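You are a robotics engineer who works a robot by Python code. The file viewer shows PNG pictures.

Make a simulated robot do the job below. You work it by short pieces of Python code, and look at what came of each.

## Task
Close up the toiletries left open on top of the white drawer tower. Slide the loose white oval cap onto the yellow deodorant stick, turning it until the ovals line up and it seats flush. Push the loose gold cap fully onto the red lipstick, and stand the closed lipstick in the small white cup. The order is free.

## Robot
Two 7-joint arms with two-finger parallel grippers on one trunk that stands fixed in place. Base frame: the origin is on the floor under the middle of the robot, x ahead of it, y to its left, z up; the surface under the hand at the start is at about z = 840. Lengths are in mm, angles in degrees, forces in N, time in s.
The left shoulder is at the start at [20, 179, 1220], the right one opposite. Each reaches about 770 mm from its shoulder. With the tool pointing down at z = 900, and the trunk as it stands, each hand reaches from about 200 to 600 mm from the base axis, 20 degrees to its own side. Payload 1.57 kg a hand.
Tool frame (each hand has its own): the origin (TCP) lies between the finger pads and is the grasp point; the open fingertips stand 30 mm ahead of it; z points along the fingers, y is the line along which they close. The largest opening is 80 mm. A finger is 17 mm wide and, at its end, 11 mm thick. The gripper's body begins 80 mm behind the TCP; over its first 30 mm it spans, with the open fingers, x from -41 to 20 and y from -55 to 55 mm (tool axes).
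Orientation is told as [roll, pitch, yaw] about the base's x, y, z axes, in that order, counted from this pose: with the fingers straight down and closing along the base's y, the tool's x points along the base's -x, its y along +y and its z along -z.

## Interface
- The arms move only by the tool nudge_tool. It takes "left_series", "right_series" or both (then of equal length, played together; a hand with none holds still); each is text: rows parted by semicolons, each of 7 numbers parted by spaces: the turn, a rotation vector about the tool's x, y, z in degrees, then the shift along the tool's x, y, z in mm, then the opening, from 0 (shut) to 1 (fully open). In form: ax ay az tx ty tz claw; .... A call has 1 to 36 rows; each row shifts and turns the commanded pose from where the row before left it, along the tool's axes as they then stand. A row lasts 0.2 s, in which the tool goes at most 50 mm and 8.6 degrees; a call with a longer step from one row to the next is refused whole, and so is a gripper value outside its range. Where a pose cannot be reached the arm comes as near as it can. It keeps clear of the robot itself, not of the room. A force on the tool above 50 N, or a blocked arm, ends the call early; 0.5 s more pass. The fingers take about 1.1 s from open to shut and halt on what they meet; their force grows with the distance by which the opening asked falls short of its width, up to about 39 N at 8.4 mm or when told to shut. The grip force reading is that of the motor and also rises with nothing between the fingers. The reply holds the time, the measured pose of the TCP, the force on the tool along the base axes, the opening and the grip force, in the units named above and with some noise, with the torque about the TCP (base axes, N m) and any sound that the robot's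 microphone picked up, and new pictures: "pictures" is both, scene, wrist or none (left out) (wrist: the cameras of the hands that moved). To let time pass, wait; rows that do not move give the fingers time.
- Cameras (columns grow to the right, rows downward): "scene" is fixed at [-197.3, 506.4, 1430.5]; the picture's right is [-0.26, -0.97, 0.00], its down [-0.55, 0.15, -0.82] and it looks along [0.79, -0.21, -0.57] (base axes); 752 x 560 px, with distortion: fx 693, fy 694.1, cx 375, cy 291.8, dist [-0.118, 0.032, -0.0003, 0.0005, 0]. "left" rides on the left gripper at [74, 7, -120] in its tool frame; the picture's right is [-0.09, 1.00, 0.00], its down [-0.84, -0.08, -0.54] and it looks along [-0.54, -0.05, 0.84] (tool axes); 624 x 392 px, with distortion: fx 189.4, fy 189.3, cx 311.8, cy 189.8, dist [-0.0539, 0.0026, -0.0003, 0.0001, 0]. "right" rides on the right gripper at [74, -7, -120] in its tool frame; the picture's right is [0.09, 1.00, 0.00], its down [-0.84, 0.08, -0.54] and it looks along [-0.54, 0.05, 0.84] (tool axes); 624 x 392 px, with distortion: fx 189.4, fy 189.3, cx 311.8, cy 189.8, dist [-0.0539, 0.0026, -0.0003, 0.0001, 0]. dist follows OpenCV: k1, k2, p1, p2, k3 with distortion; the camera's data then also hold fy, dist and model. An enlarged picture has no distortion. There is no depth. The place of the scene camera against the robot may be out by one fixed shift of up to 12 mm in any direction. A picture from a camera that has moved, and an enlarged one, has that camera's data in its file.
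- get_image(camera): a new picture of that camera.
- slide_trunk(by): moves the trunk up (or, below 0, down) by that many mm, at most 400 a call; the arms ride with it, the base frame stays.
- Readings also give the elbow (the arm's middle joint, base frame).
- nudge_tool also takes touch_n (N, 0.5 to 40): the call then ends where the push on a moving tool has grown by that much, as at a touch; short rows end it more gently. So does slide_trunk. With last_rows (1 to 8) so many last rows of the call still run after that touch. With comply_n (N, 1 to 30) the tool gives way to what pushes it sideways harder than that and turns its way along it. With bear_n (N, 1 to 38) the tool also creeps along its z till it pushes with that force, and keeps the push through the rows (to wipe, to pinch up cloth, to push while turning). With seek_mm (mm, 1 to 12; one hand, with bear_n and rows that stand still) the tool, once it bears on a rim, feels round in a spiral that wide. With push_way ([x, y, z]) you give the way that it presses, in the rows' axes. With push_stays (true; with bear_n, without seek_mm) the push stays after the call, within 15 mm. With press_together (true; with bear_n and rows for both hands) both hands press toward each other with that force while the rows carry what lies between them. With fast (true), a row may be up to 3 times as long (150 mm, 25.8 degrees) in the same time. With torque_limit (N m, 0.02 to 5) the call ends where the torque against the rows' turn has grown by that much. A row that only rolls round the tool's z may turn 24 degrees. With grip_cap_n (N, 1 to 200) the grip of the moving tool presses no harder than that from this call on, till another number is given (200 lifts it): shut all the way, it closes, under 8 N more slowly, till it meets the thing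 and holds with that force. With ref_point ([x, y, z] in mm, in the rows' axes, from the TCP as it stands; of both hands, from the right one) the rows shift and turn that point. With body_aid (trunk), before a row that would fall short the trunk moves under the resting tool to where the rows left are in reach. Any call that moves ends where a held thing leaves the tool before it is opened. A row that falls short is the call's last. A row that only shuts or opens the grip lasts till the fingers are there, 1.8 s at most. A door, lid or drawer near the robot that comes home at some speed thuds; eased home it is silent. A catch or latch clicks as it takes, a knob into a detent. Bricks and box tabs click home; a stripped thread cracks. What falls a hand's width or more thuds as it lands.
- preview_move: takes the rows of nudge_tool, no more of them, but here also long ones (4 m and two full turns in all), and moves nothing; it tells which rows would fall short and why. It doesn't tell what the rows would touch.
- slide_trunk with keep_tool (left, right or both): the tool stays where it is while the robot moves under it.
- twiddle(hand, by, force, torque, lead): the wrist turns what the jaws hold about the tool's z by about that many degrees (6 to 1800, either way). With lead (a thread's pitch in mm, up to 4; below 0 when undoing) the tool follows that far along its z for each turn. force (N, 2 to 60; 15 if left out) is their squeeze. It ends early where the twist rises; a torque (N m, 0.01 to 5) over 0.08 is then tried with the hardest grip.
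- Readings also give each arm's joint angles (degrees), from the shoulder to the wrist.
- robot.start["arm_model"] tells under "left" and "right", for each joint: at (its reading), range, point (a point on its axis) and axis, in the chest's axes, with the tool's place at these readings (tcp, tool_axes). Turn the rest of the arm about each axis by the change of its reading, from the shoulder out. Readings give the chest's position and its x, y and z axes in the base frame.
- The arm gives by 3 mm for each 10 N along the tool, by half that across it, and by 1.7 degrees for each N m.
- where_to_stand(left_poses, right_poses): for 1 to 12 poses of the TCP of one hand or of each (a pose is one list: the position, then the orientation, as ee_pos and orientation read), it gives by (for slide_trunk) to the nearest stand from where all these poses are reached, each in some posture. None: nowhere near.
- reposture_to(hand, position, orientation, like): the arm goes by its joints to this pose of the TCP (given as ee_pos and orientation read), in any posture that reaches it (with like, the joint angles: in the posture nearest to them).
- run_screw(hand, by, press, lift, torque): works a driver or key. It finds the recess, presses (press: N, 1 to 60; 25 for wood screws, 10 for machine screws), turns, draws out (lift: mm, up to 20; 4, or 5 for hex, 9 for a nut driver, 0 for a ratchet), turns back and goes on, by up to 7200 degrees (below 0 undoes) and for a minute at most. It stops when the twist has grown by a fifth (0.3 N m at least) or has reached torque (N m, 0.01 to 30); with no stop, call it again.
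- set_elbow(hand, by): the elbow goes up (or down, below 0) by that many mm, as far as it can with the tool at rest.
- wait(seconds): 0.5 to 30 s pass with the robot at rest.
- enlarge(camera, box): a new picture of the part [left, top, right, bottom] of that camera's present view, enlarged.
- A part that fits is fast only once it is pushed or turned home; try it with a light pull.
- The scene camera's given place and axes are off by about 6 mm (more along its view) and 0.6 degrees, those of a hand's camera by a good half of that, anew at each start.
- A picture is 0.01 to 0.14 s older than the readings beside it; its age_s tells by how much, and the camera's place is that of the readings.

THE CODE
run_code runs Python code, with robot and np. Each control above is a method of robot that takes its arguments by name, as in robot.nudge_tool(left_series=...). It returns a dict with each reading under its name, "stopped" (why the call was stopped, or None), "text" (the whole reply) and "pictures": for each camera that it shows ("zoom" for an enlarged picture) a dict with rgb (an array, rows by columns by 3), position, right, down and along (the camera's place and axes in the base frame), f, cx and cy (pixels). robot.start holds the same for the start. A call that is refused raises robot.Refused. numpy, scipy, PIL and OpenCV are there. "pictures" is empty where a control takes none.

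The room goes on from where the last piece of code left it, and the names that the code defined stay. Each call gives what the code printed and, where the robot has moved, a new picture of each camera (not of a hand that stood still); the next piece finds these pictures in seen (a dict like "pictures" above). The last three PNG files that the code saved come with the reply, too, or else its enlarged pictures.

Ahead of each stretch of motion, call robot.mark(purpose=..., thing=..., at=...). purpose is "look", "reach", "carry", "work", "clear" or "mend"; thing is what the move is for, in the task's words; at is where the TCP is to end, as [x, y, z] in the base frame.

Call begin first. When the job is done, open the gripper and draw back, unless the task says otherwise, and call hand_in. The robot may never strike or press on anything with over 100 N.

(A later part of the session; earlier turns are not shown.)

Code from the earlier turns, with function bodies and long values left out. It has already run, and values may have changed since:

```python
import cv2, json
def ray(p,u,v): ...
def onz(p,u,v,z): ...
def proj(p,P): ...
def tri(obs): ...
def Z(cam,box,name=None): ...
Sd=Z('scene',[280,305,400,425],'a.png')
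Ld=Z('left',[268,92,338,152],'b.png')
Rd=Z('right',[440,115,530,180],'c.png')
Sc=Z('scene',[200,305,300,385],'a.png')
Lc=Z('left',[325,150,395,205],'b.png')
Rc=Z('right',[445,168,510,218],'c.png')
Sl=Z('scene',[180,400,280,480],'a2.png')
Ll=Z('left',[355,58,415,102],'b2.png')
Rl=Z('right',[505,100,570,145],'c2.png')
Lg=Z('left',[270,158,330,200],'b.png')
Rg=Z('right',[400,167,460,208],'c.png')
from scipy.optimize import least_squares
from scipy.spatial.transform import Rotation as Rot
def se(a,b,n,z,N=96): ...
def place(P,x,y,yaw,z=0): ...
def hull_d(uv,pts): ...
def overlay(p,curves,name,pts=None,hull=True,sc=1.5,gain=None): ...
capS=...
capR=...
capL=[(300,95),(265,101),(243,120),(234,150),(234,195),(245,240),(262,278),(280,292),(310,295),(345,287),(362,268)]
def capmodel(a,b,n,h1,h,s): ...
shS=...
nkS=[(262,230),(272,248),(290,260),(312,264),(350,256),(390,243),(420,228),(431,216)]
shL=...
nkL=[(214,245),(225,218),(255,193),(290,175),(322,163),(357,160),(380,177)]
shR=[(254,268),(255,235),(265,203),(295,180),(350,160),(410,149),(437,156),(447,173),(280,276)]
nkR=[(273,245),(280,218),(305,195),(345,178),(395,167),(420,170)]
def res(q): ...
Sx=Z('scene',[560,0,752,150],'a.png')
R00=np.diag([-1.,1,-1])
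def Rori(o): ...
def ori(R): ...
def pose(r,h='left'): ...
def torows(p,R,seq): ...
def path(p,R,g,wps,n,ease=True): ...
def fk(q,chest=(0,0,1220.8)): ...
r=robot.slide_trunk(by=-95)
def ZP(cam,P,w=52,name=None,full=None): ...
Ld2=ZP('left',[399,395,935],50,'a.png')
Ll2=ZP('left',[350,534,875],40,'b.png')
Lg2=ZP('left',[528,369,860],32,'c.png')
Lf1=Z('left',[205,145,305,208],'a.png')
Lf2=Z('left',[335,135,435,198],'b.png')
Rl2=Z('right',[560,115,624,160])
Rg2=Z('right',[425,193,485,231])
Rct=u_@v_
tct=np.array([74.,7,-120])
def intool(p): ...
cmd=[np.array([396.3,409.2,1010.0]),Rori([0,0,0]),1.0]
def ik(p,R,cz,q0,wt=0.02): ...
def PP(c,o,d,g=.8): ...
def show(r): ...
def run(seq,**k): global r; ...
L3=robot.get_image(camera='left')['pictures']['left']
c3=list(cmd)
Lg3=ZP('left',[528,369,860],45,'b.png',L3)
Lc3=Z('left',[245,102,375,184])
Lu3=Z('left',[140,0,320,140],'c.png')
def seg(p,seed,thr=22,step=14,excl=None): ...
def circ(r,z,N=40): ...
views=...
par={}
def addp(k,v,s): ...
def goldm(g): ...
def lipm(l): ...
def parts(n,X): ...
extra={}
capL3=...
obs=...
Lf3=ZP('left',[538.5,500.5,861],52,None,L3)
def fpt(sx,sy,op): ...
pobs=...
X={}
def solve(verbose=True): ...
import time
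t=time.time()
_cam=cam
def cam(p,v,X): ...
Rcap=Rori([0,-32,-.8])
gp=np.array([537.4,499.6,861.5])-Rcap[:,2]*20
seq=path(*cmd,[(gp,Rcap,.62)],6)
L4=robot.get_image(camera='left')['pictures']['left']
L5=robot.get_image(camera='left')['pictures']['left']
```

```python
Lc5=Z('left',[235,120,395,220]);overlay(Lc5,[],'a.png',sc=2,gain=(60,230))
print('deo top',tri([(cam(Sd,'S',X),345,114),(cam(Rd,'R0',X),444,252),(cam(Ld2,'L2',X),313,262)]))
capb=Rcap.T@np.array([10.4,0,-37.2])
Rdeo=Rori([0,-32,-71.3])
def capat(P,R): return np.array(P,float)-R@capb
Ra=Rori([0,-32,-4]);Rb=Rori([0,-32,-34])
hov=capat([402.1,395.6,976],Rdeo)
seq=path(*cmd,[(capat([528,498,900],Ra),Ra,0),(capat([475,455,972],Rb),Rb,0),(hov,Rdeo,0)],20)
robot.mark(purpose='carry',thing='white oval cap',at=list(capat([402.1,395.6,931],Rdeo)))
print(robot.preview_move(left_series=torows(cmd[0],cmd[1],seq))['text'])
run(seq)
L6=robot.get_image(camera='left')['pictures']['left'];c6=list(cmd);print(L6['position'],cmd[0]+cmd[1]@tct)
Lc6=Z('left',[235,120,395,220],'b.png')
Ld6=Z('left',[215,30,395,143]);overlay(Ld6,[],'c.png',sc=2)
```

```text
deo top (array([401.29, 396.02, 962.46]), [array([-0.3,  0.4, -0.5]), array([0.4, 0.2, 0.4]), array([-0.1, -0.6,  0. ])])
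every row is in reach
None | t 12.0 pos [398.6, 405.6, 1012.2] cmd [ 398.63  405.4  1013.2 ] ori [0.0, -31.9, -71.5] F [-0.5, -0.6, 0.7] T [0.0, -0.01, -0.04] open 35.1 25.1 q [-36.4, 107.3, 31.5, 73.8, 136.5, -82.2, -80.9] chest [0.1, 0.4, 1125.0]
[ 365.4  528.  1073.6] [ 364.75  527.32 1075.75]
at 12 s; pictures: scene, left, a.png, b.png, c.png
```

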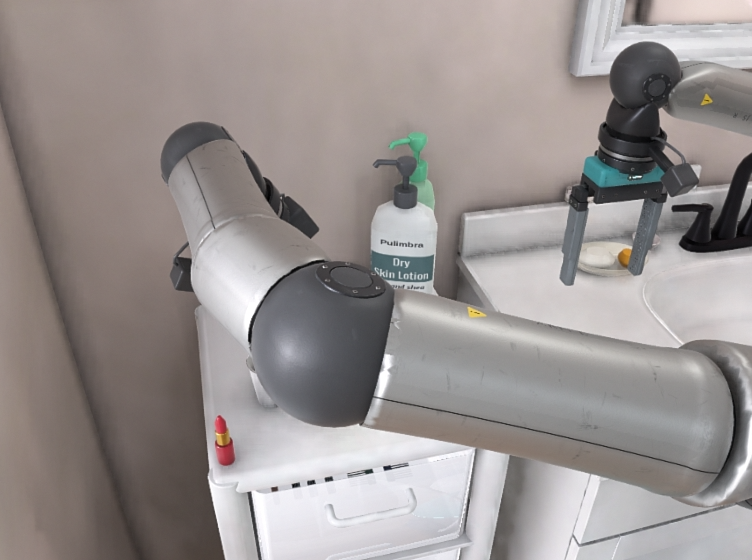

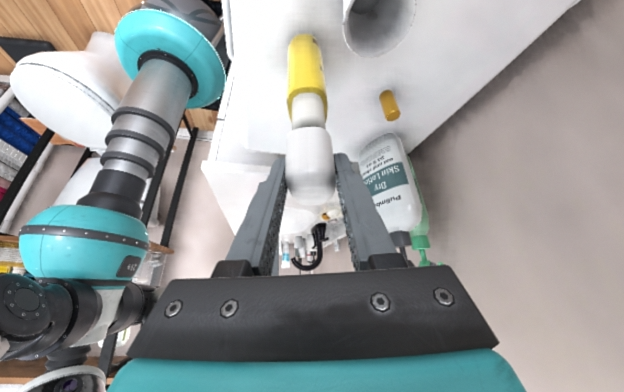

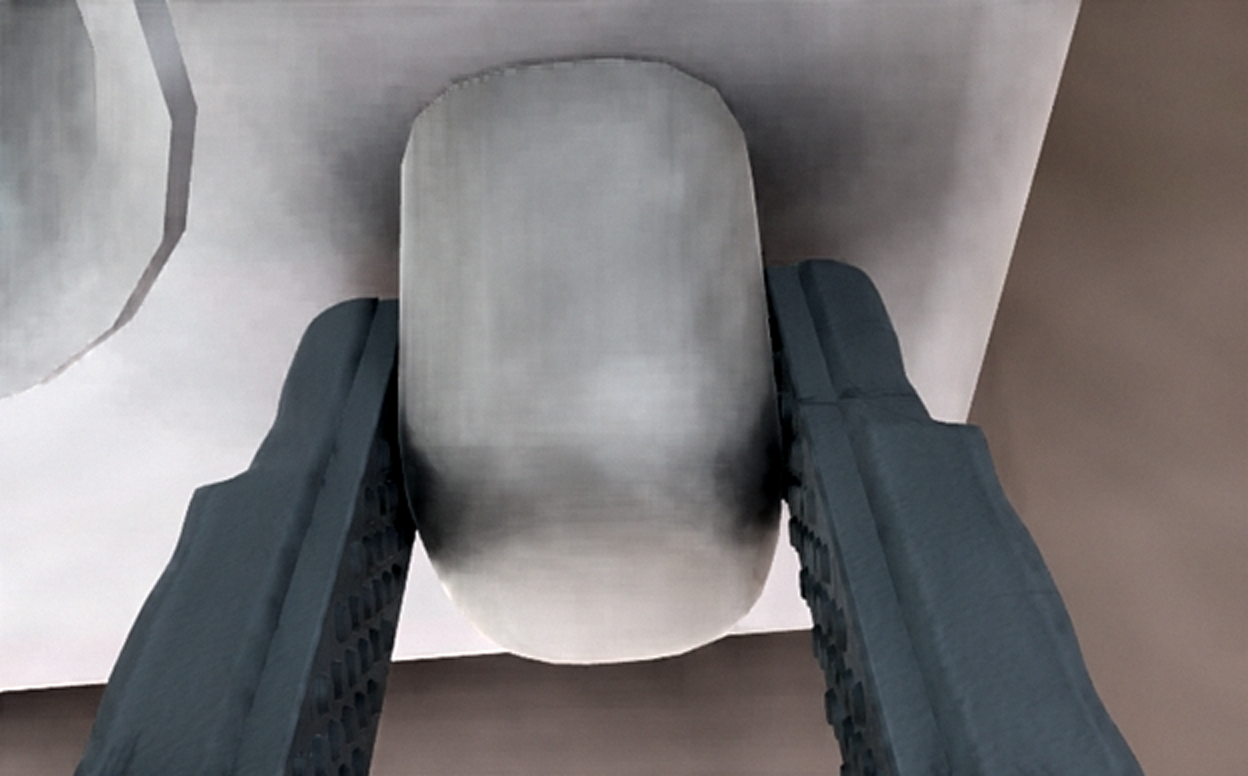

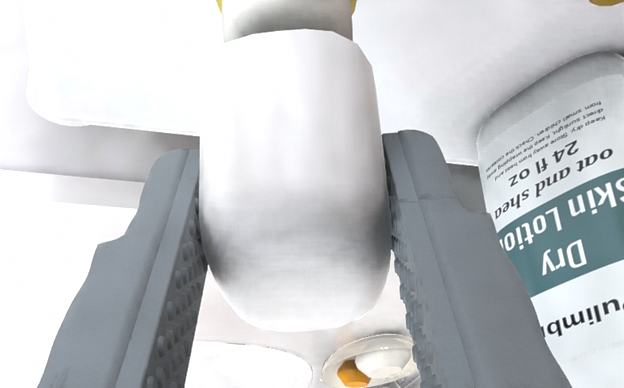

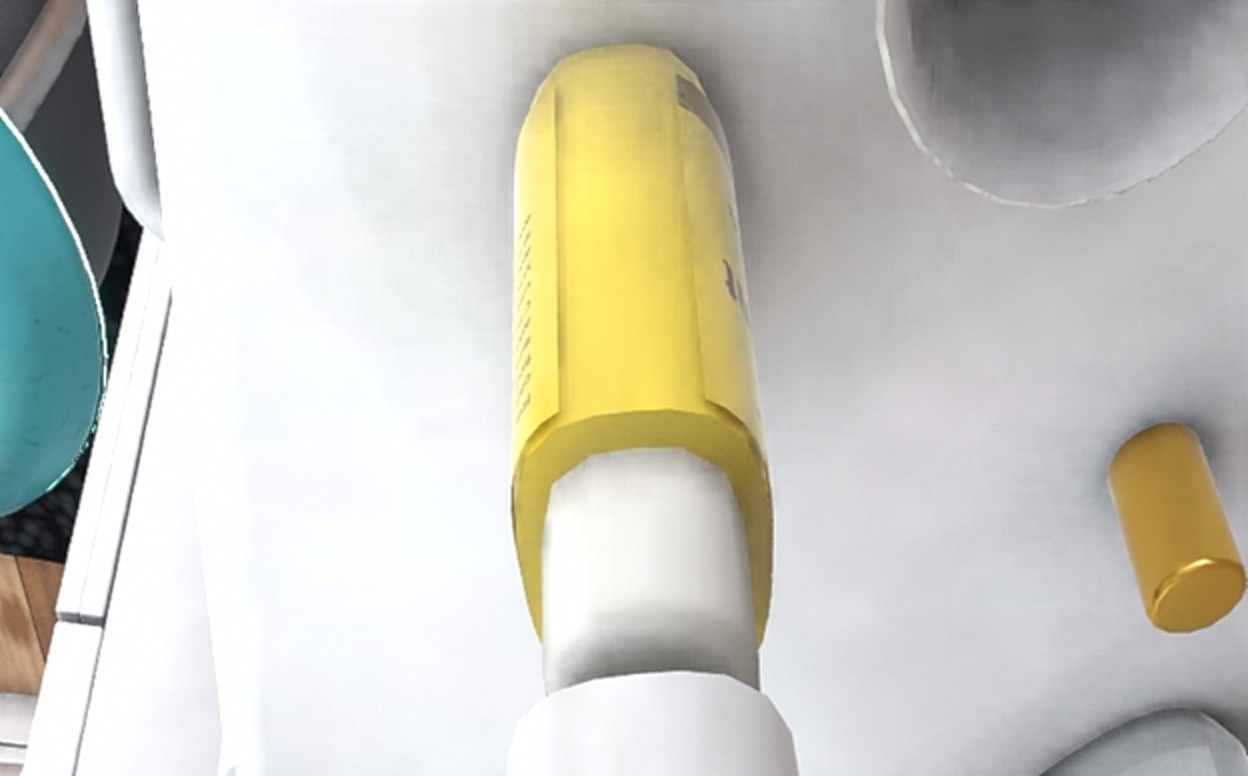

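```python
h2=lambda a:np.array(a,float)/2-.25
views['L5']=('L',np.array([527.0,499.8,877.1]),Rori([-.2,-32,-.9]));views['L6']=('L',np.array([398.8,405.7,1011.9]),Rori([0,-31.93,-71.45]))
for v in ('L5','L6'): addp('v'+v,np.zeros(6),[.06]*3+[.5]*3)
capL5=h2([(400,165),(399,280),(399,420),(408,505),(440,585),(470,625),(505,651),(550,662),(610,664),(675,655),(725,635),(755,598),(775,540),(781,470),(765,280),(746,138),(717,89),(668,63),(610,58),(550,62),(495,70),(450,85),(415,119)])
obs+=[(Lc5,'L5','cap',capL5),(Ld6,'L6','sh',h2([(512,490),(522,455),(548,428),(590,416),(640,410),(690,411),(730,420),(758,450),(772,500),(773,570),(766,630),(514,540),(526,600),(538,635)])),(Ld6,'L6','nk',h2([(551,485),(590,455),(635,448),(684,448),(726,472)])),(Ld6,'L6','gold',seg(Ld6,(585,260),18,10)),(Ld6,'L6','rim',h2([(877,30),(889,95),(922,152),(975,193),(1055,208),(1140,188),(1215,140)]))]
addp('hcap',[*capb,0,0,0],[3,3,3,1,1,1])
Rch=Rori([0,-32,0]).T
extra['hcap']=lambda X:[capmodel(*X['cap'][3:9])@(Rch@Rot.from_rotvec(X['hcap'][3:],degrees=True).as_matrix()).T+X['hcap'][:3]]
obs+=[(Lc5,'T','hcap',capL5)]
solve()
def tpose(v):
    e=X['v'+v];return views[v][1]+e[3:],Rot.from_rotvec(e[:3],degrees=True).as_matrix()@views[v][2]
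p6,R6=tpose('L6');cb=p6+R6@X['hcap'][:3];print('cap bottom',cb,Rot.from_matrix(R6@Rch@Rot.from_rotvec(X['hcap'][3:],degrees=True).as_matrix()).as_euler('xyz',degrees=True))
Rd6=Z('right',[490,130,624,230]);print(Rd6['position'])
overlay(cam(Rd6,'R2',X),[parts('hcap',X)[0]@R6.T+p6]+parts('sh',X),'a.png',sc=2)
overlay(cam(Ld6,'L6',X),[parts('hcap',X)[0]@R6.T+p6]+parts('sh',X)+parts('nk',X),'b.png',sc=2)
```

```text
mL [ 0.    0.06 -0.08 -6.87 -0.29  7.76] +- [0.07 0.08 0.09 0.39 0.26 0.68]
mR [ 0.09 -0.23  0.13 -2.7  -1.59  1.46] +- [0.11 0.09 0.13 1.11 1.22 1.19]
mS [-0.61  0.16  0.25  1.37  2.54  3.93] +- [0.11 0.1  0.11 3.72 1.56 3.27]
vL0 [-0.02  0.01  0.01  0.1  -0.06 -0.46] +- [0.04 0.04 0.03 0.33 0.34 0.47]
vL2 [ 0.01  0.01 -0.02 -0.22  0.11  0.27] +- [0.04 0.04 0.03 0.3  0.3  0.35]
vL3 [-0.01 -0.01  0.01  0.29 -0.34 -0.08] +- [0.04 0.04 0.04 0.37 0.33 0.35]
vR0 [-0.    0.02  0.   -0.23 -0.22 -0.2 ] +- [0.04 0.04 0.04 0.44 0.43 0.44]
vR2 [ 0.01 -0.03  0.    0.2   0.17  0.21] +- [0.04 0.04 0.04 0.44 0.42 0.44]
z0 [839.97] +- [0.7]
gold [527.53 369.33   9.35  41.91] +- [0.55 0.42 0.05 0.22]
lip [352.96 531.05   9.44  29.57   7.18  46.42   5.76  59.27   1.91  67.79] +- [0.48 0.4  0.07 0.43 0.09 0.45]
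cup [442.37 465.64  27.4   59.64  19.25] +- [0.48 0.3  0.11 0.32 0.21]
cap [537.32 499.67  -0.79  25.98  18.03   2.97  30.72  42.82   0.55] +- [0.62 0.35 0.46 0.21 0.11 0.08]
deo [402.25 395.58 -71.48  26.24  18.57   3.    90.4   20.98  14.28] +- [0.42 0.33 0.44 0.13 0.13 0.07]
fin [ 8.13  1.3  30.18] +- [0.09 0.19 0.66]
fL [0.05] +- [0.21]
fR [0.4] +- [0.38]
fS [0.26] +- [0.63]
vL5 [-0.    0.    0.    0.14  0.08 -0.18] +- [0.06 0.06 0.06 0.4  0.35 0.38]
vL6 [-0.01 -0.02  0.   -0.32  0.21  0.42] +- [0.06 0.06 0.06 0.36 0.45 0.46]
hcap [11.03  0.05 36.54  0.1   0.04  0.02] +- [0.52 0.25 0.9  0.52 0.84 0.73]
[('L0', 'gold', 1.7), ('R0', 'gold', 0.7), ('L2', 'gold', 1.6), ('R2', 'gold', 0.6), ('L3', 'gold', 1.2), ('S', 'lip', 1.6), ('L0', 'lip', 2.5), ('R0', 'lip', 1.1), ('L2', 'lip', 2.7), ('R2', 'lip', 1.6), ('S', 'cap', 0.7), ('R0', 'cap', 0.8), ('L0', 'cap', 0.6), ('L3', 'cap', 0.6), ('S', 'sh', 2.2), ('S', 'nk', 1.1), ('L0', 'sh', 1.0), ('L0', 'nk', 2.5), ('R0', 'sh', 1.2), ('R0', 'nk', 1.6), ('L2', 'sh', 0.9), ('L2', 'nk', 1.2), ('S', 'rim', 0.9), ('L3', 'rim', 1.1), ('L3', 'cup', 1.2), ('L2', 'rim', 2.5), ('L2', 'cup', 1.0), ('L5', 'cap', 0.5), ('L6', 'sh', 1.2), ('L6', 'nk', 0.9), ('L6', 'gold', 0.6), ('L6', 'rim', 0.6), ('T', 'hcap', 0.4)]
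[-0.4   0.44  0.26 -0.9  -0.29  1.1   0.3  -0.87  0.68  1.36 -0.67  0.49
 -0.2  -1.04  0.5   0.56  0.45 -0.09  1.   -0.75  0.11  0.87 -1.46 -0.44
  0.66  0.37]
cap bottom [401.71 396.47 975.47] [  0.12   0.1  -71.42]
[ 320.3   67.3 1139.6]
at 12 s; pictures: a.png, b.png
```

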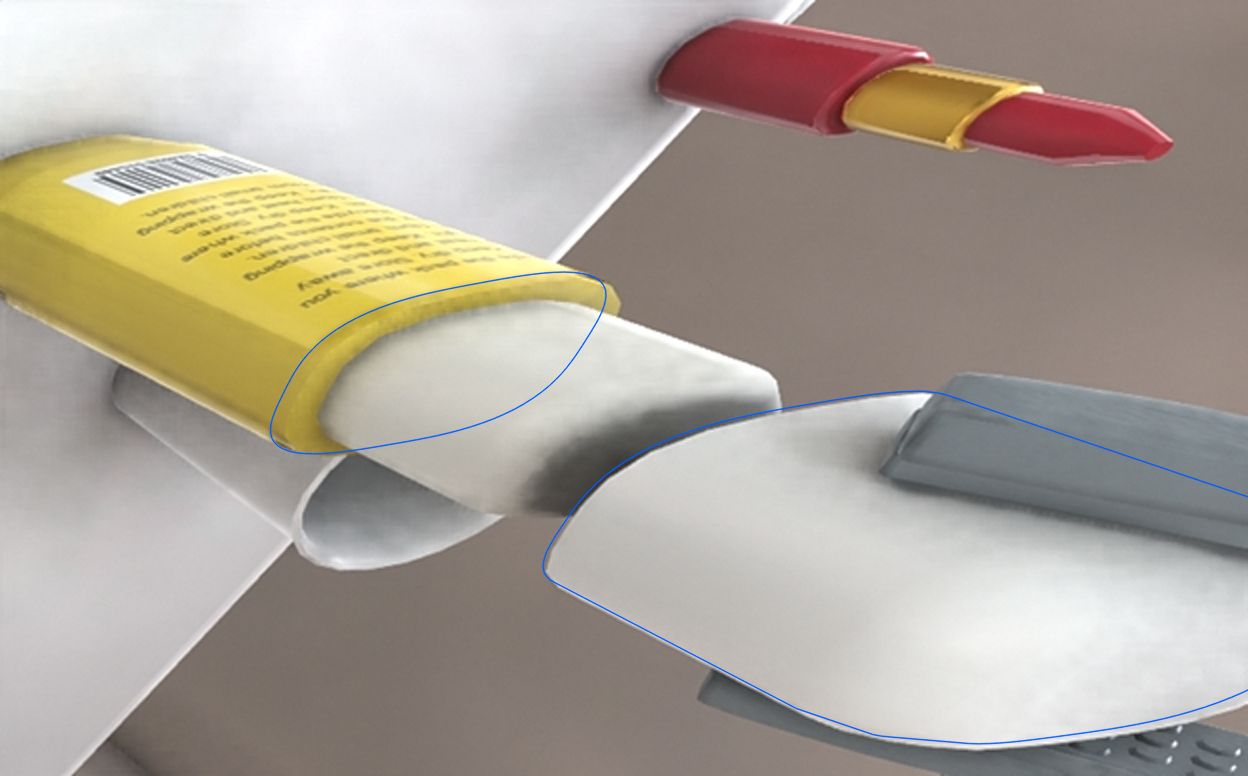

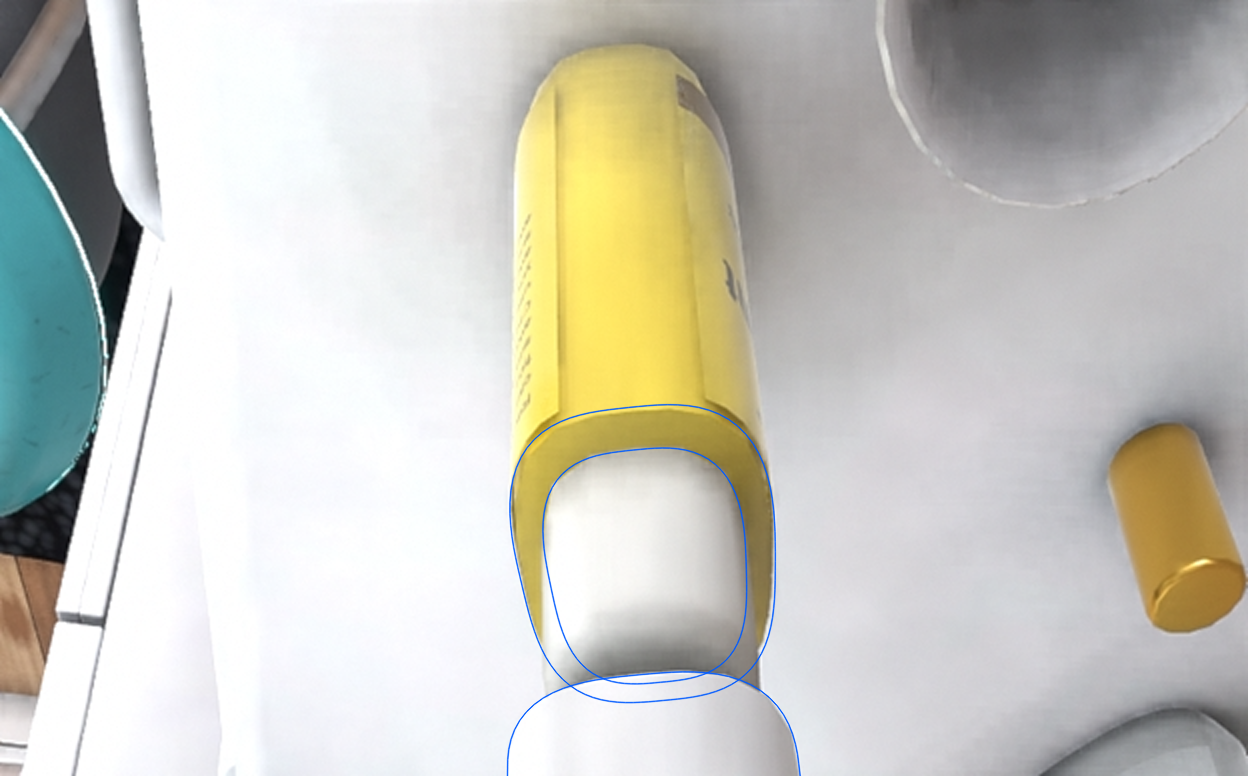

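```python
p0=cmd[0]+[.45,-.55,0]
robot.mark(purpose='work',thing='white oval cap onto the yellow deodorant stick',at=list(p0-[0,0,44]))
seq=[(p0-[0,0,d],Rdeo,0) for d in (4,8,12,15,18,21,24,27,30,33,36,38,40,41.5,43,44)]
run(seq,touch_n=5);print(r['text'])
Lc7=Z('left',[225,70,405,183]);overlay(Lc7,[],'a.png',sc=1.5)
Rd7=Z('right',[470,130,624,230],'b.png')
```

```text
None | t 15.4 pos [397.3, 406.5, 970.8] cmd [399.08 404.85 969.2 ] ori [0.0, -31.9, -71.4] F [-0.7, 0.2, 2.3] T [-0.01, 0.01, 0.03] open 35.1 25.3 q [-41.5, 106.1, 30.6, 75.3, 136.9, -76.4, -83.9] chest [-0.1, 0.3, 1125.1]
clock: 15.4
left_ee_pos: [397.3, 406.5, 970.8]
left_orientation: [0.0, -31.9, -71.4]
left_ft_force: [-0.7, 0.2, 2.3]
left_torque: [-0.01, 0.01, 0.03]
left_opening: 35.1
left_gripper_force: 25.3
left_joint angles: [-41.5, 106.1, 30.6, 75.3, 136.9, -76.4, -83.9]
left_elbow: [100.6, 454.9, 1177.9]
right_ee_pos: [391.8, 74.3, 1017.3]
right_orientation: [-0.1, 0.1, -0.1]
right_ft_force: [-0.3, 0.5, -0.6]
right_torque: [0.0, 0.0, -0.04]
right_opening: 80.1
right_gripper_force: 0.1
right_joint angles: [97.8, 4.8, -79.8, 81.0, -83.9, 101.9, -102.4]
right_elbow: [310.1, -175.2, 1170.9]
left joints allow a turn about the tool's z of: [90.0, -270.0]
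trunk travel left (down, up): [-178.0, 392.0]
chest position: [-0.1, 0.3, 1125.1]
chest axes: [[1.0, 0.0, 0.0001], [0.0, 1.0, 0.0001], [-0.0001, -0.0001, 1.0]]
at 15 s; pictures: scene, left, a.png, b.png
```

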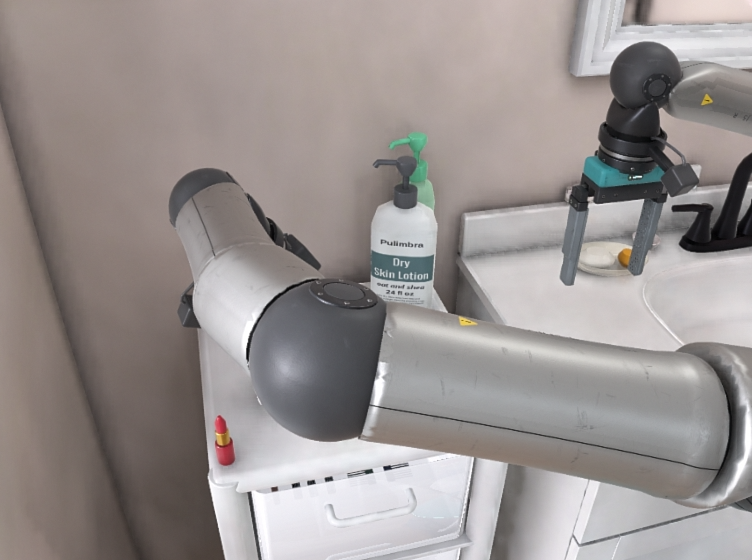

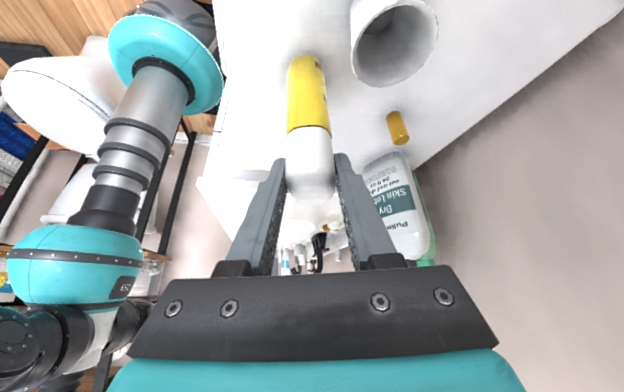

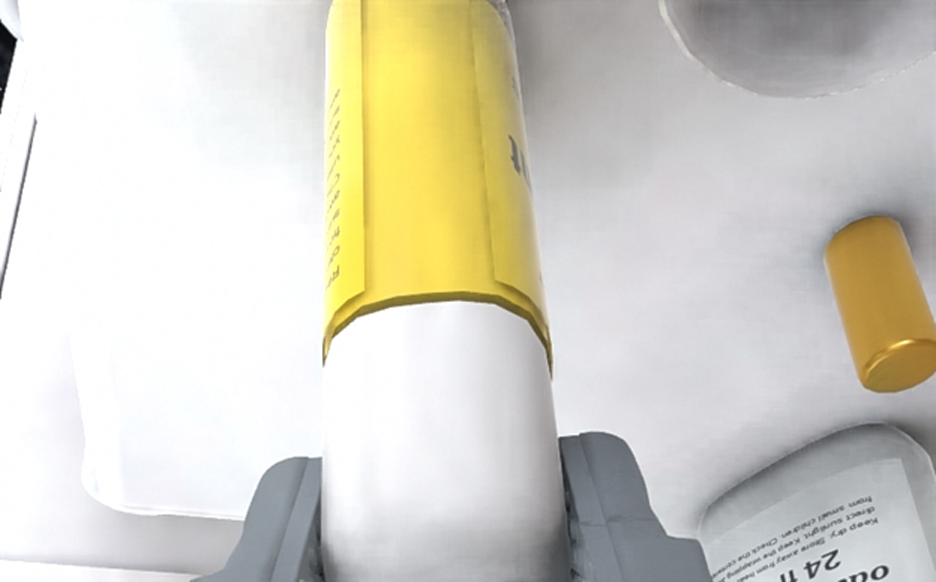

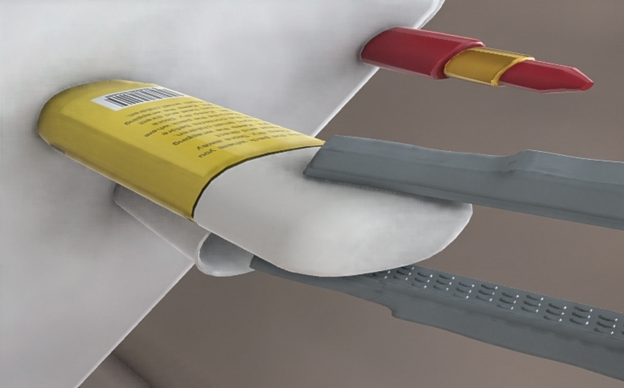

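```python
p1=cmd[0].copy();fw=np.array([.32,-.947,0])
seq=[(p1-[0,0,d]+fw*d*.2,Rdeo,0) for d in (1,2,3,4,5,5.8,5.8,5.8)]
run(seq,touch_n=26);print([l for l in r['text'].split('\n') if not l.startswith(('left_','right_','chest'))])
Lc8=Z('left',[225,70,405,183]);overlay(Lc8,[],'a.png',sc=1.5)
Rd8=Z('right',[470,130,624,230],'b.png')
```

```text
None | t 17.2 pos [398.4, 404.5, 969.3] cmd [399.45 403.75 963.4 ] ori [0.2, -32.0, -71.5] F [-1.2, 2.9, 11.6] T [0.04, 0.11, -0.04] open 35.1 25.3 q [-41.7, 106.1, 30.6, 75.4, 137.0, -76.1, -83.9] chest [0.3, -1.1, 1125.3]
['clock: 17.2', "left joints allow a turn about the tool's z of: [90.0, -270.0]", 'trunk travel left (down, up): [-178.0, 392.0]', 'heard: snap']
at 17 s; pictures: scene, a.png, b.png
```

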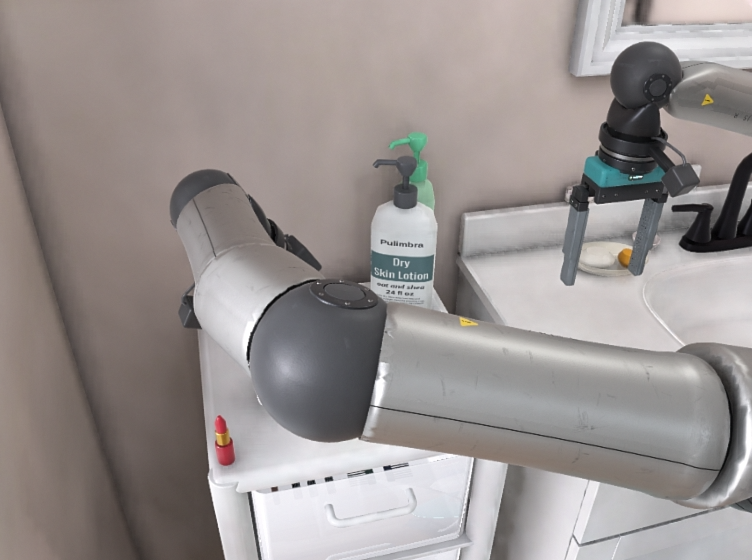

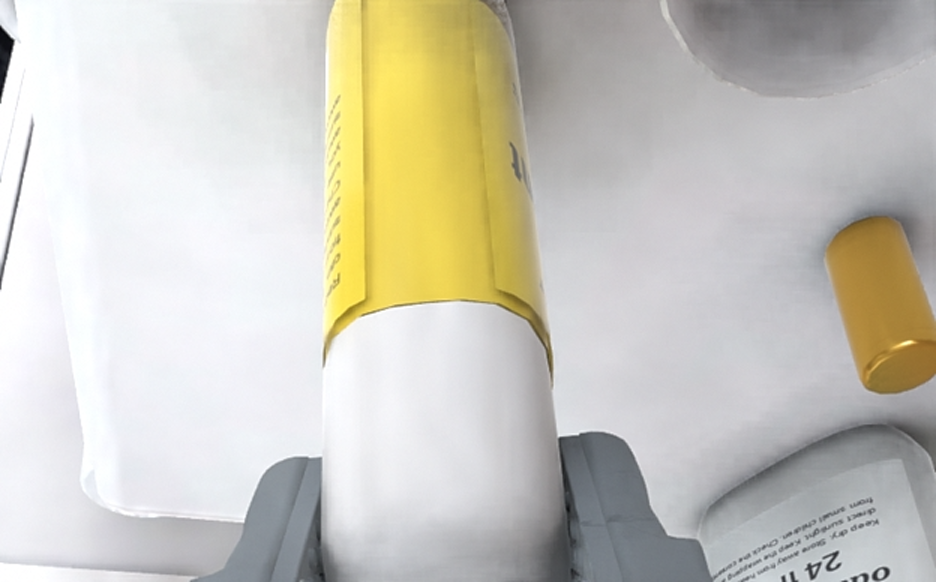

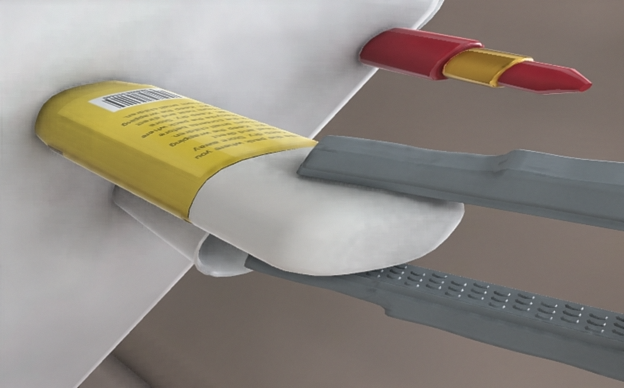

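```python
robot.mark(purpose='work',thing='light pull on the white oval cap',at=list(p1+[0,0,4]))
pn=p1+fw*.3
run([(pn+[0,0,d],Rdeo,0) for d in (-3,0,2.5,4,4,4)])
def extra_text(): print([l for l in r['text'].split('\n') if not l.startswith(('left_','right_','chest','trunk','clock'))])
extra_text()
Lc9=Z('left',[225,70,405,183]);overlay(Lc9,[],'a.png',sc=1.5)
Rd9=Z('right',[470,130,624,230],'b.png')
```

```text
None | t 18.5 pos [398.0, 405.1, 971.8] cmd [399.17 404.57 973.2 ] ori [-0.1, -31.8, -71.5] F [-0.3, -0.6, -1.9] T [0.03, 0.01, -0.01] open 35.1 25.0 q [-41.0, 106.1, 30.6, 75.4, 136.7, -76.8, -83.5] chest [0.4, -0.4, 1124.8]
["left joints allow a turn about the tool's z of: [90.0, -270.0]"]
at 19 s; pictures: scene, left, a.png, b.png
```

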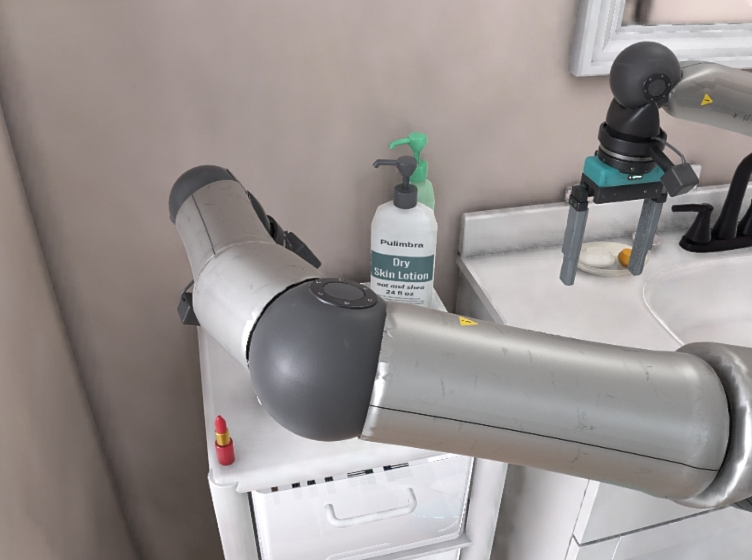

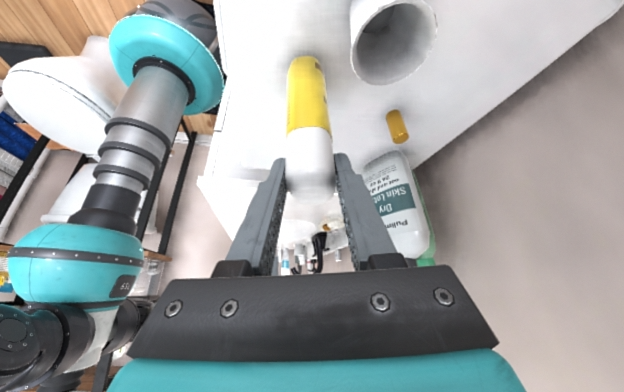

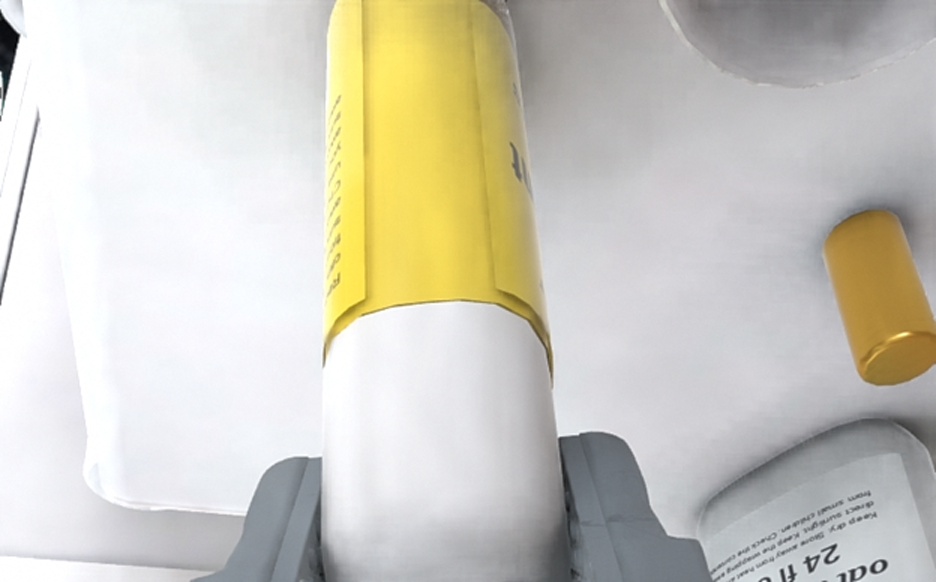

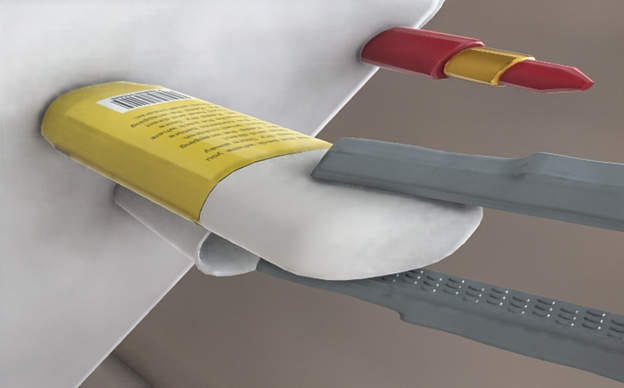

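```python
robot.mark(purpose='carry',thing='capped deodorant stick',at=list(pn+[0,0,-.8]))
run([(pn+[0,0,d],Rdeo,0) for d in (2,.3,-.8)])
robot.mark(purpose='clear',thing='capped deodorant stick',at=list(cmd[0]+[0,10,60]))
run([(cmd[0],Rdeo,.68)]);extra_text()
S9=robot.get_image(camera='scene')['pictures']['scene']
print('nozzle',tri([(cam(S9,'S',X),375,166),(cam(L3,'L3',X),114,374)]),onz(cam(S9,'S',X),375,166,1060))
print('lotion edge',tri([(cam(S9,'S',X),372,222),(cam(L3,'L3',X),146,292)]))
addp('floor',[17,3],[3,5]);extra['floor']=lambda X:[circ(*X['floor'])+[*X['cup'][:2],X['z0'][0]]]
obs+=[(Lu3,'L3','floor',[(305,150),(322,171),(348,188),(380,195)]),(Lf2,'L2','floor',[(50,148),(85,163),(125,154),(150,125),(160,98)]),(Ld,'L0','floor',[(513,298),(535,318),(560,322),(590,310),(610,280),(613,255)])]
solve(False);print(X['floor'],X['cup'],X['gold'])
Rg_=Rori([0,-12,28]);gg=np.array([527.5,369.2,869.8])-Rg_[:,2]*30
pre=gg+[0,0,38]-Rg_[:,2]*4
w1=cmd[0]+[0,6,52]
seqg=path(*cmd,[(w1,Rori([0,-31,-69]),.68),([440,402,1042],Rori([0,-23,-30]),.62),([498,375,1005],Rori([0,-15,14]),.55),(pre,Rg_,.5)],24)
for s in seqg: print(s[0],ori(s[1]),'tips',s[0]+s[1]@[0,-32,30],s[0]+s[1]@[0,32,30],'cam',s[0]+s[1]@tct)
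print(robot.preview_move(left_series=torows(cmd[0],cmd[1],seqg+[(gg-[0,0,3],Rg_,.5)]))['text'])
```

```text
None | t 19.4 pos [398.6, 405.1, 969.0] cmd [399.17 404.57 968.4 ] ori [0.2, -32.0, -71.5] F [0.2, -0.6, 1.2] T [-0.01, -0.07, 0.05] open 35.1 25.4 q [-41.4, 105.8, 30.5, 75.6, 136.7, -76.2, -83.8] chest [0.4, -0.5, 1124.9]
None | t 20.4 pos [398.0, 404.9, 968.4] cmd [399.17 404.57 968.4 ] ori [0.1, -32.0, -71.5] F [-0.2, -1.0, -0.1] T [-0.01, 0.02, -0.01] open 54.3 0.1 q [-41.5, 105.7, 30.5, 75.7, 136.7, -76.1, -83.9] chest [0.4, -0.4, 1124.8]
["left joints allow a turn about the tool's z of: [90.0, -270.0]"]
nozzle (array([ 581.66,  300.15, 1067.11]), [array([-1.1, -1.6, -1.5]), array([1.1, 1.6, 1.5])]) [ 601.01  296.9  1060.  ]
lotion edge (array([585.47, 306.7 , 990.58]), [array([1.9, 2. , 2.3]), array([-1.9, -2. , -2.3])])
[16.74  2.24] [442.3  465.68  27.41  59.68  19.23] [527.48 369.29   9.35  41.92]
[399.17 405.51 975.39] [ -0.   -31.95 -71.26] tips [373.97 380.2  949.94] [434.58 400.75 949.94] cam [ 365.24  527.36 1038.05]
[399.17 406.86 985.72] [ -0.   -31.85 -71.09] tips [374.03 381.51 960.24] [434.58 402.25 960.24] cam [ 364.9  528.5 1048.6]
[399.17 408.46 998.58] [  0.   -31.67 -70.68] tips [374.19 383.01 973.05] [434.58 404.18 973.05] cam [ 364.1   529.66 1061.86]
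[ 399.17  409.92 1011.72] [ -0.   -31.38 -69.96] tips [374.46 384.29 986.11] [434.59 406.21 986.11] cam [ 362.7   530.38 1075.64]
[ 399.18  410.57 1020.69] [  0.   -30.97 -68.93] tips [374.87 384.66 994.97] [434.59 407.66 994.97] cam [ 360.71  529.92 1085.49]
[ 400.72  410.3  1025.99] [  0.   -30.3  -66.51] tips [ 377.4   383.66 1000.09] [ 436.1   409.17 1000.09] cam [ 357.53  527.22 1092.25]
[ 405.16  409.5  1031.04] [  0.   -29.23 -61.72] tips [ 383.92  381.43 1004.86] [ 440.28  411.76 1004.86] cam [ 352.95  521.29 1099.61]
[ 412.3   408.16 1035.5 ] [  0.   -27.81 -54.78] tips [ 394.23  378.27 1008.96] [ 446.51  415.18 1008.96] cam [ 347.99  511.4  1107.11]
[ 421.44  406.33 1039.02] [  0.   -26.15 -46.36] tips [ 407.41  374.68 1012.09] [ 453.72  418.85 1012.09] cam [ 344.16  497.5  1114.12]
[ 431.4   404.16 1041.28] [ -0.   -24.44 -37.48] tips [ 421.78  371.21 1013.96] [ 460.72  422.01 1013.96] cam [ 342.79  480.91 1119.92]
[ 440.63  401.82 1041.99] [ -0.   -22.9  -29.46] tips [ 435.05  368.22 1014.36] [ 466.53  423.94 1014.36] cam [ 344.07  464.41 1123.75]
[ 449.63  398.64 1040.55] [  0.   -21.49 -21.95] tips [ 447.86  364.85 1012.63] [ 471.79  424.21 1012.63] cam [ 347.6   447.31 1125.09]
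[ 459.24  394.34 1036.83] [ -0.   -20.11 -14.25] tips [ 461.36  360.79 1008.66] [ 477.12  422.82 1008.66] cam [ 353.62  428.38 1124.07]
[ 468.98  389.48 1031.29] [ -0.   -18.78  -6.71] tips [ 474.84  356.57 1002.89] [ 482.32  420.13 1002.89] cam [ 361.85  409.14 1121.07]
[ 478.38  384.58 1024.44] [  0.   -17.55   0.3 ] tips [487.6  352.63 995.84] [487.26 416.63 995.84] cam [ 371.61  391.02 1116.54]
[ 487.03  380.13 1016.82] [  0.   -16.43   6.52] tips [499.09 349.3  988.05] [491.82 412.89 988.05] cam [ 382.    375.17 1111.  ]
[ 494.61  376.48 1008.95] [  0.   -15.44  11.75] tips [508.95 346.78 980.04] [495.92 409.44 980.04] cam [ 392.07  362.29 1104.91]
[ 501.    373.76 1000.67] [  0.   -14.6   15.94] tips [517.06 345.07 971.64] [499.48 406.6  971.64] cam [ 401.12  352.5  1098.13]
[506.42 371.54 989.46] [  0.   -13.89  19.39] tips [523.84 343.75 960.34] [502.59 404.12 960.34] cam [ 409.15  344.73 1088.18]
[510.97 369.74 977.  ] [  0.   -13.3   22.18] tips [529.44 342.71 947.8 ] [505.28 401.97 947.8 ] cam [ 416.07  338.6  1076.75]
[514.69 368.3  965.03] [  0.   -12.83  24.38] tips [533.97 341.9  935.77] [507.55 400.19 935.77] cam [ 421.82  333.89 1065.6 ]
[517.62 367.2  954.68] [  0.   -12.46  26.04] tips [537.49 341.29 925.39] [509.39 398.79 925.39] cam [ 426.37  330.4  1055.9 ]
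[519.8 366.4 946.6] [  0.   -12.18  27.23] tips [540.07 340.85 917.27] [510.79 397.75 917.27] cam [ 429.77  327.94 1048.28]
[521.26 365.88 941.06] [  0. -12.  28.] tips [541.79 340.56 911.71] [511.74 397.06 911.71] cam [ 432.03  326.37 1043.05]
every row is in reach
at 20 s; pictures: scene, left
```

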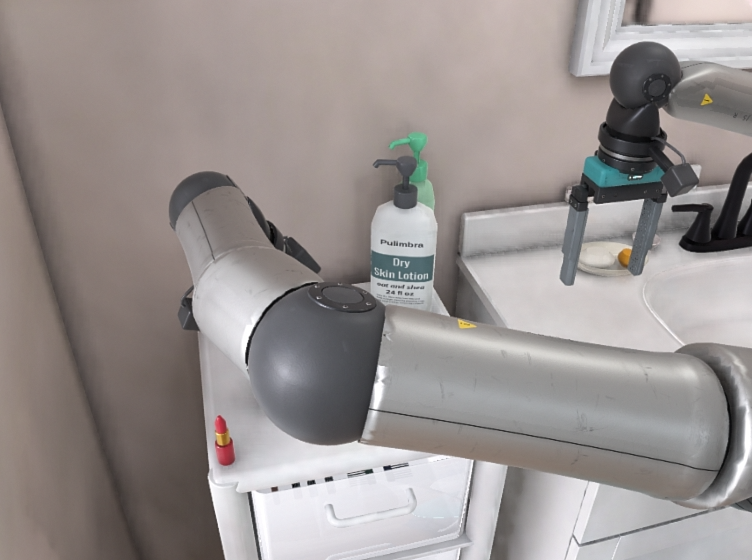

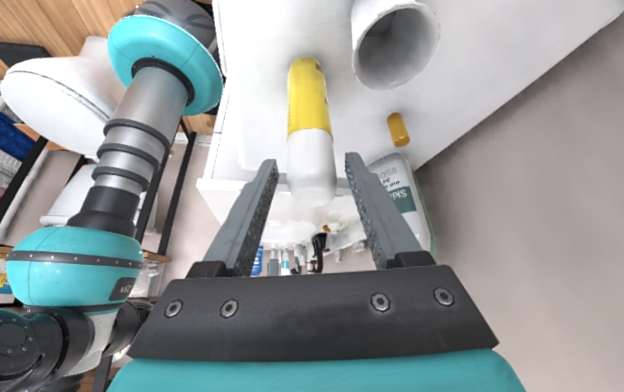

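```python
import itertools
box=lambda xs,ys,zs:np.array(list(itertools.product(xs,ys,zs)),float)
pr=np.array([393.8,74.2,1113.8])
overlay(cam(Sx,'S',X),[box((-41,20),(-55,55),(-80,-110))@R00.T+pr,box((-41,20),(-55,55),(-110,-135))@R00.T+pr],'a.png',sc=1)
Sz=Z('scene',[545,100,725,300]);pr=np.array([393.6,74.2,1018.8])
overlay(cam(Sz,'S',X),[box((-41,20),(-55,55),(-80,-110))@R00.T+pr],'b.png',sc=1)
```

```text
at 20 s; pictures: a.png, b.png
```

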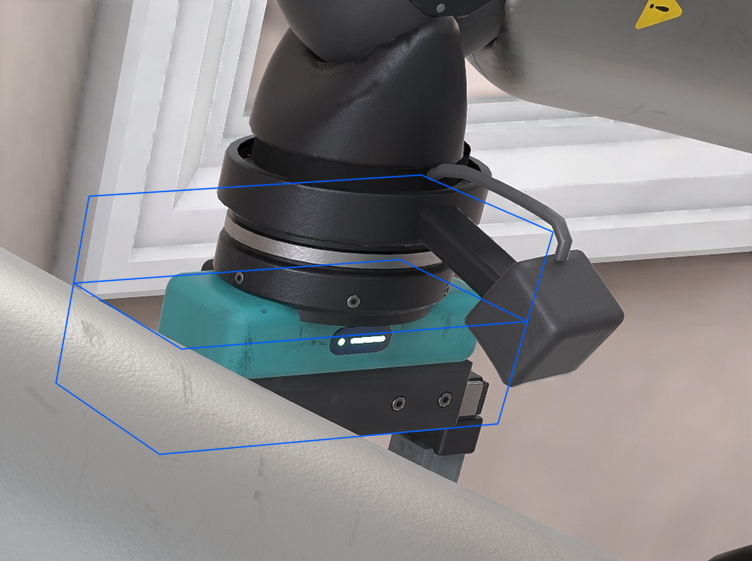

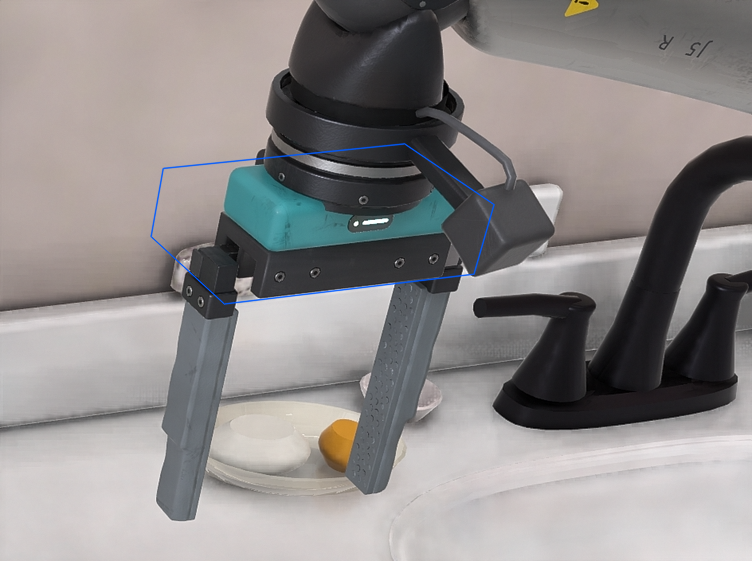

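```python
pre=gg+[0,0,30]-Rg_[:,2]*4
seqg=path(*cmd,[(w1,Rori([0,-31,-69]),.68),([440,402,1034],Rori([0,-23,-30]),.62),([498,375,998],Rori([0,-15,14]),.55),(pre,Rg_,.48)],23)
robot.mark(purpose='reach',thing='gold cap',at=list(gg))
run(seqg);extra_text()
L10=robot.get_image(camera='left')['pictures']['left'];c10=list(cmd);r10=r;print(L10['position'],cmd[0]+cmd[1]@tct)
Lg10=Z('left',[255,125,365,194]);overlay(Lg10,[],'a.png',sc=2)
Rg10=Z('right',[425,185,525,250],'b.png')
Rd10=Z('right',[470,130,624,230],'c.png')
```

```text
Traceback (most recent call last):
  File "code26", line 4, in <module>
    run(seqg);extra_text()
    ~~~^^^^^^
  File "code14", line 6, in run
    r=robot.nudge_tool(left_series=torows(cmd[0],cmd[1],seq),**k)
Refused: row 9 steps farther than a row can; nothing moved
at 20 s; pictures: scene
```

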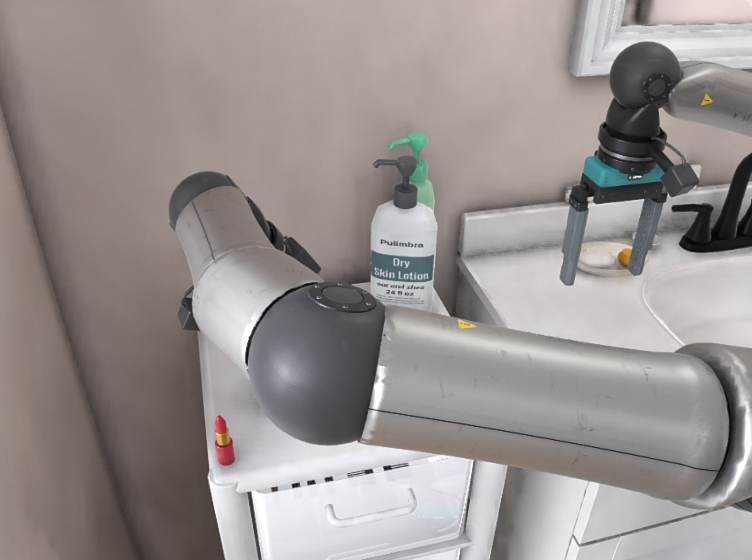

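```python
def apath(wps,n):
    while True:
        s=path(*cmd,wps,n);Rs=[cmd[1]]+[a[1] for a in s]
        if max(np.degrees(Rot.from_matrix(Rs[i].T@Rs[i+1]).magnitude()) for i in range(n))<8.4: return s
        n+=1
seqg=apath([(w1,Rori([0,-31,-69]),.68),([440,402,1034],Rori([0,-23,-30]),.62),([498,375,998],Rori([0,-15,14]),.55),(pre,Rg_,.48)],23);print(len(seqg))
robot.mark(purpose='reach',thing='gold cap',at=list(gg))
run(seqg);extra_text()
L10=robot.get_image(camera='left')['pictures']['left'];c10=list(cmd);r10=r;print(L10['position'],cmd[0]+cmd[1]@tct)
Lg10=Z('left',[255,120,365,189]);overlay(Lg10,[],'a.png',sc=2)
Rg10=Z('right',[425,185,525,250],'b.png')
Rd10=Z('right',[470,130,624,230],'c.png')
```

```text
26
None | t 25.9 pos [521.2, 365.8, 933.8] cmd [521.26 365.88 933.06] ori [-0.2, -12.1, 28.1] F [0.1, 0.1, 0.1] T [0.0, -0.03, -0.02] open 39.2 0.1 q [-55.9, 141.6, 24.2, 70.1, 125.5, -54.8, 37.8] chest [-0.3, 0.5, 1124.2]
["left joints allow a turn about the tool's z of: [210.0, -140.0]"]
[ 431.3  327.6 1034.6] [ 432.03  326.37 1035.05]
at 26 s; pictures: scene, left, a.png, b.png, c.png
```

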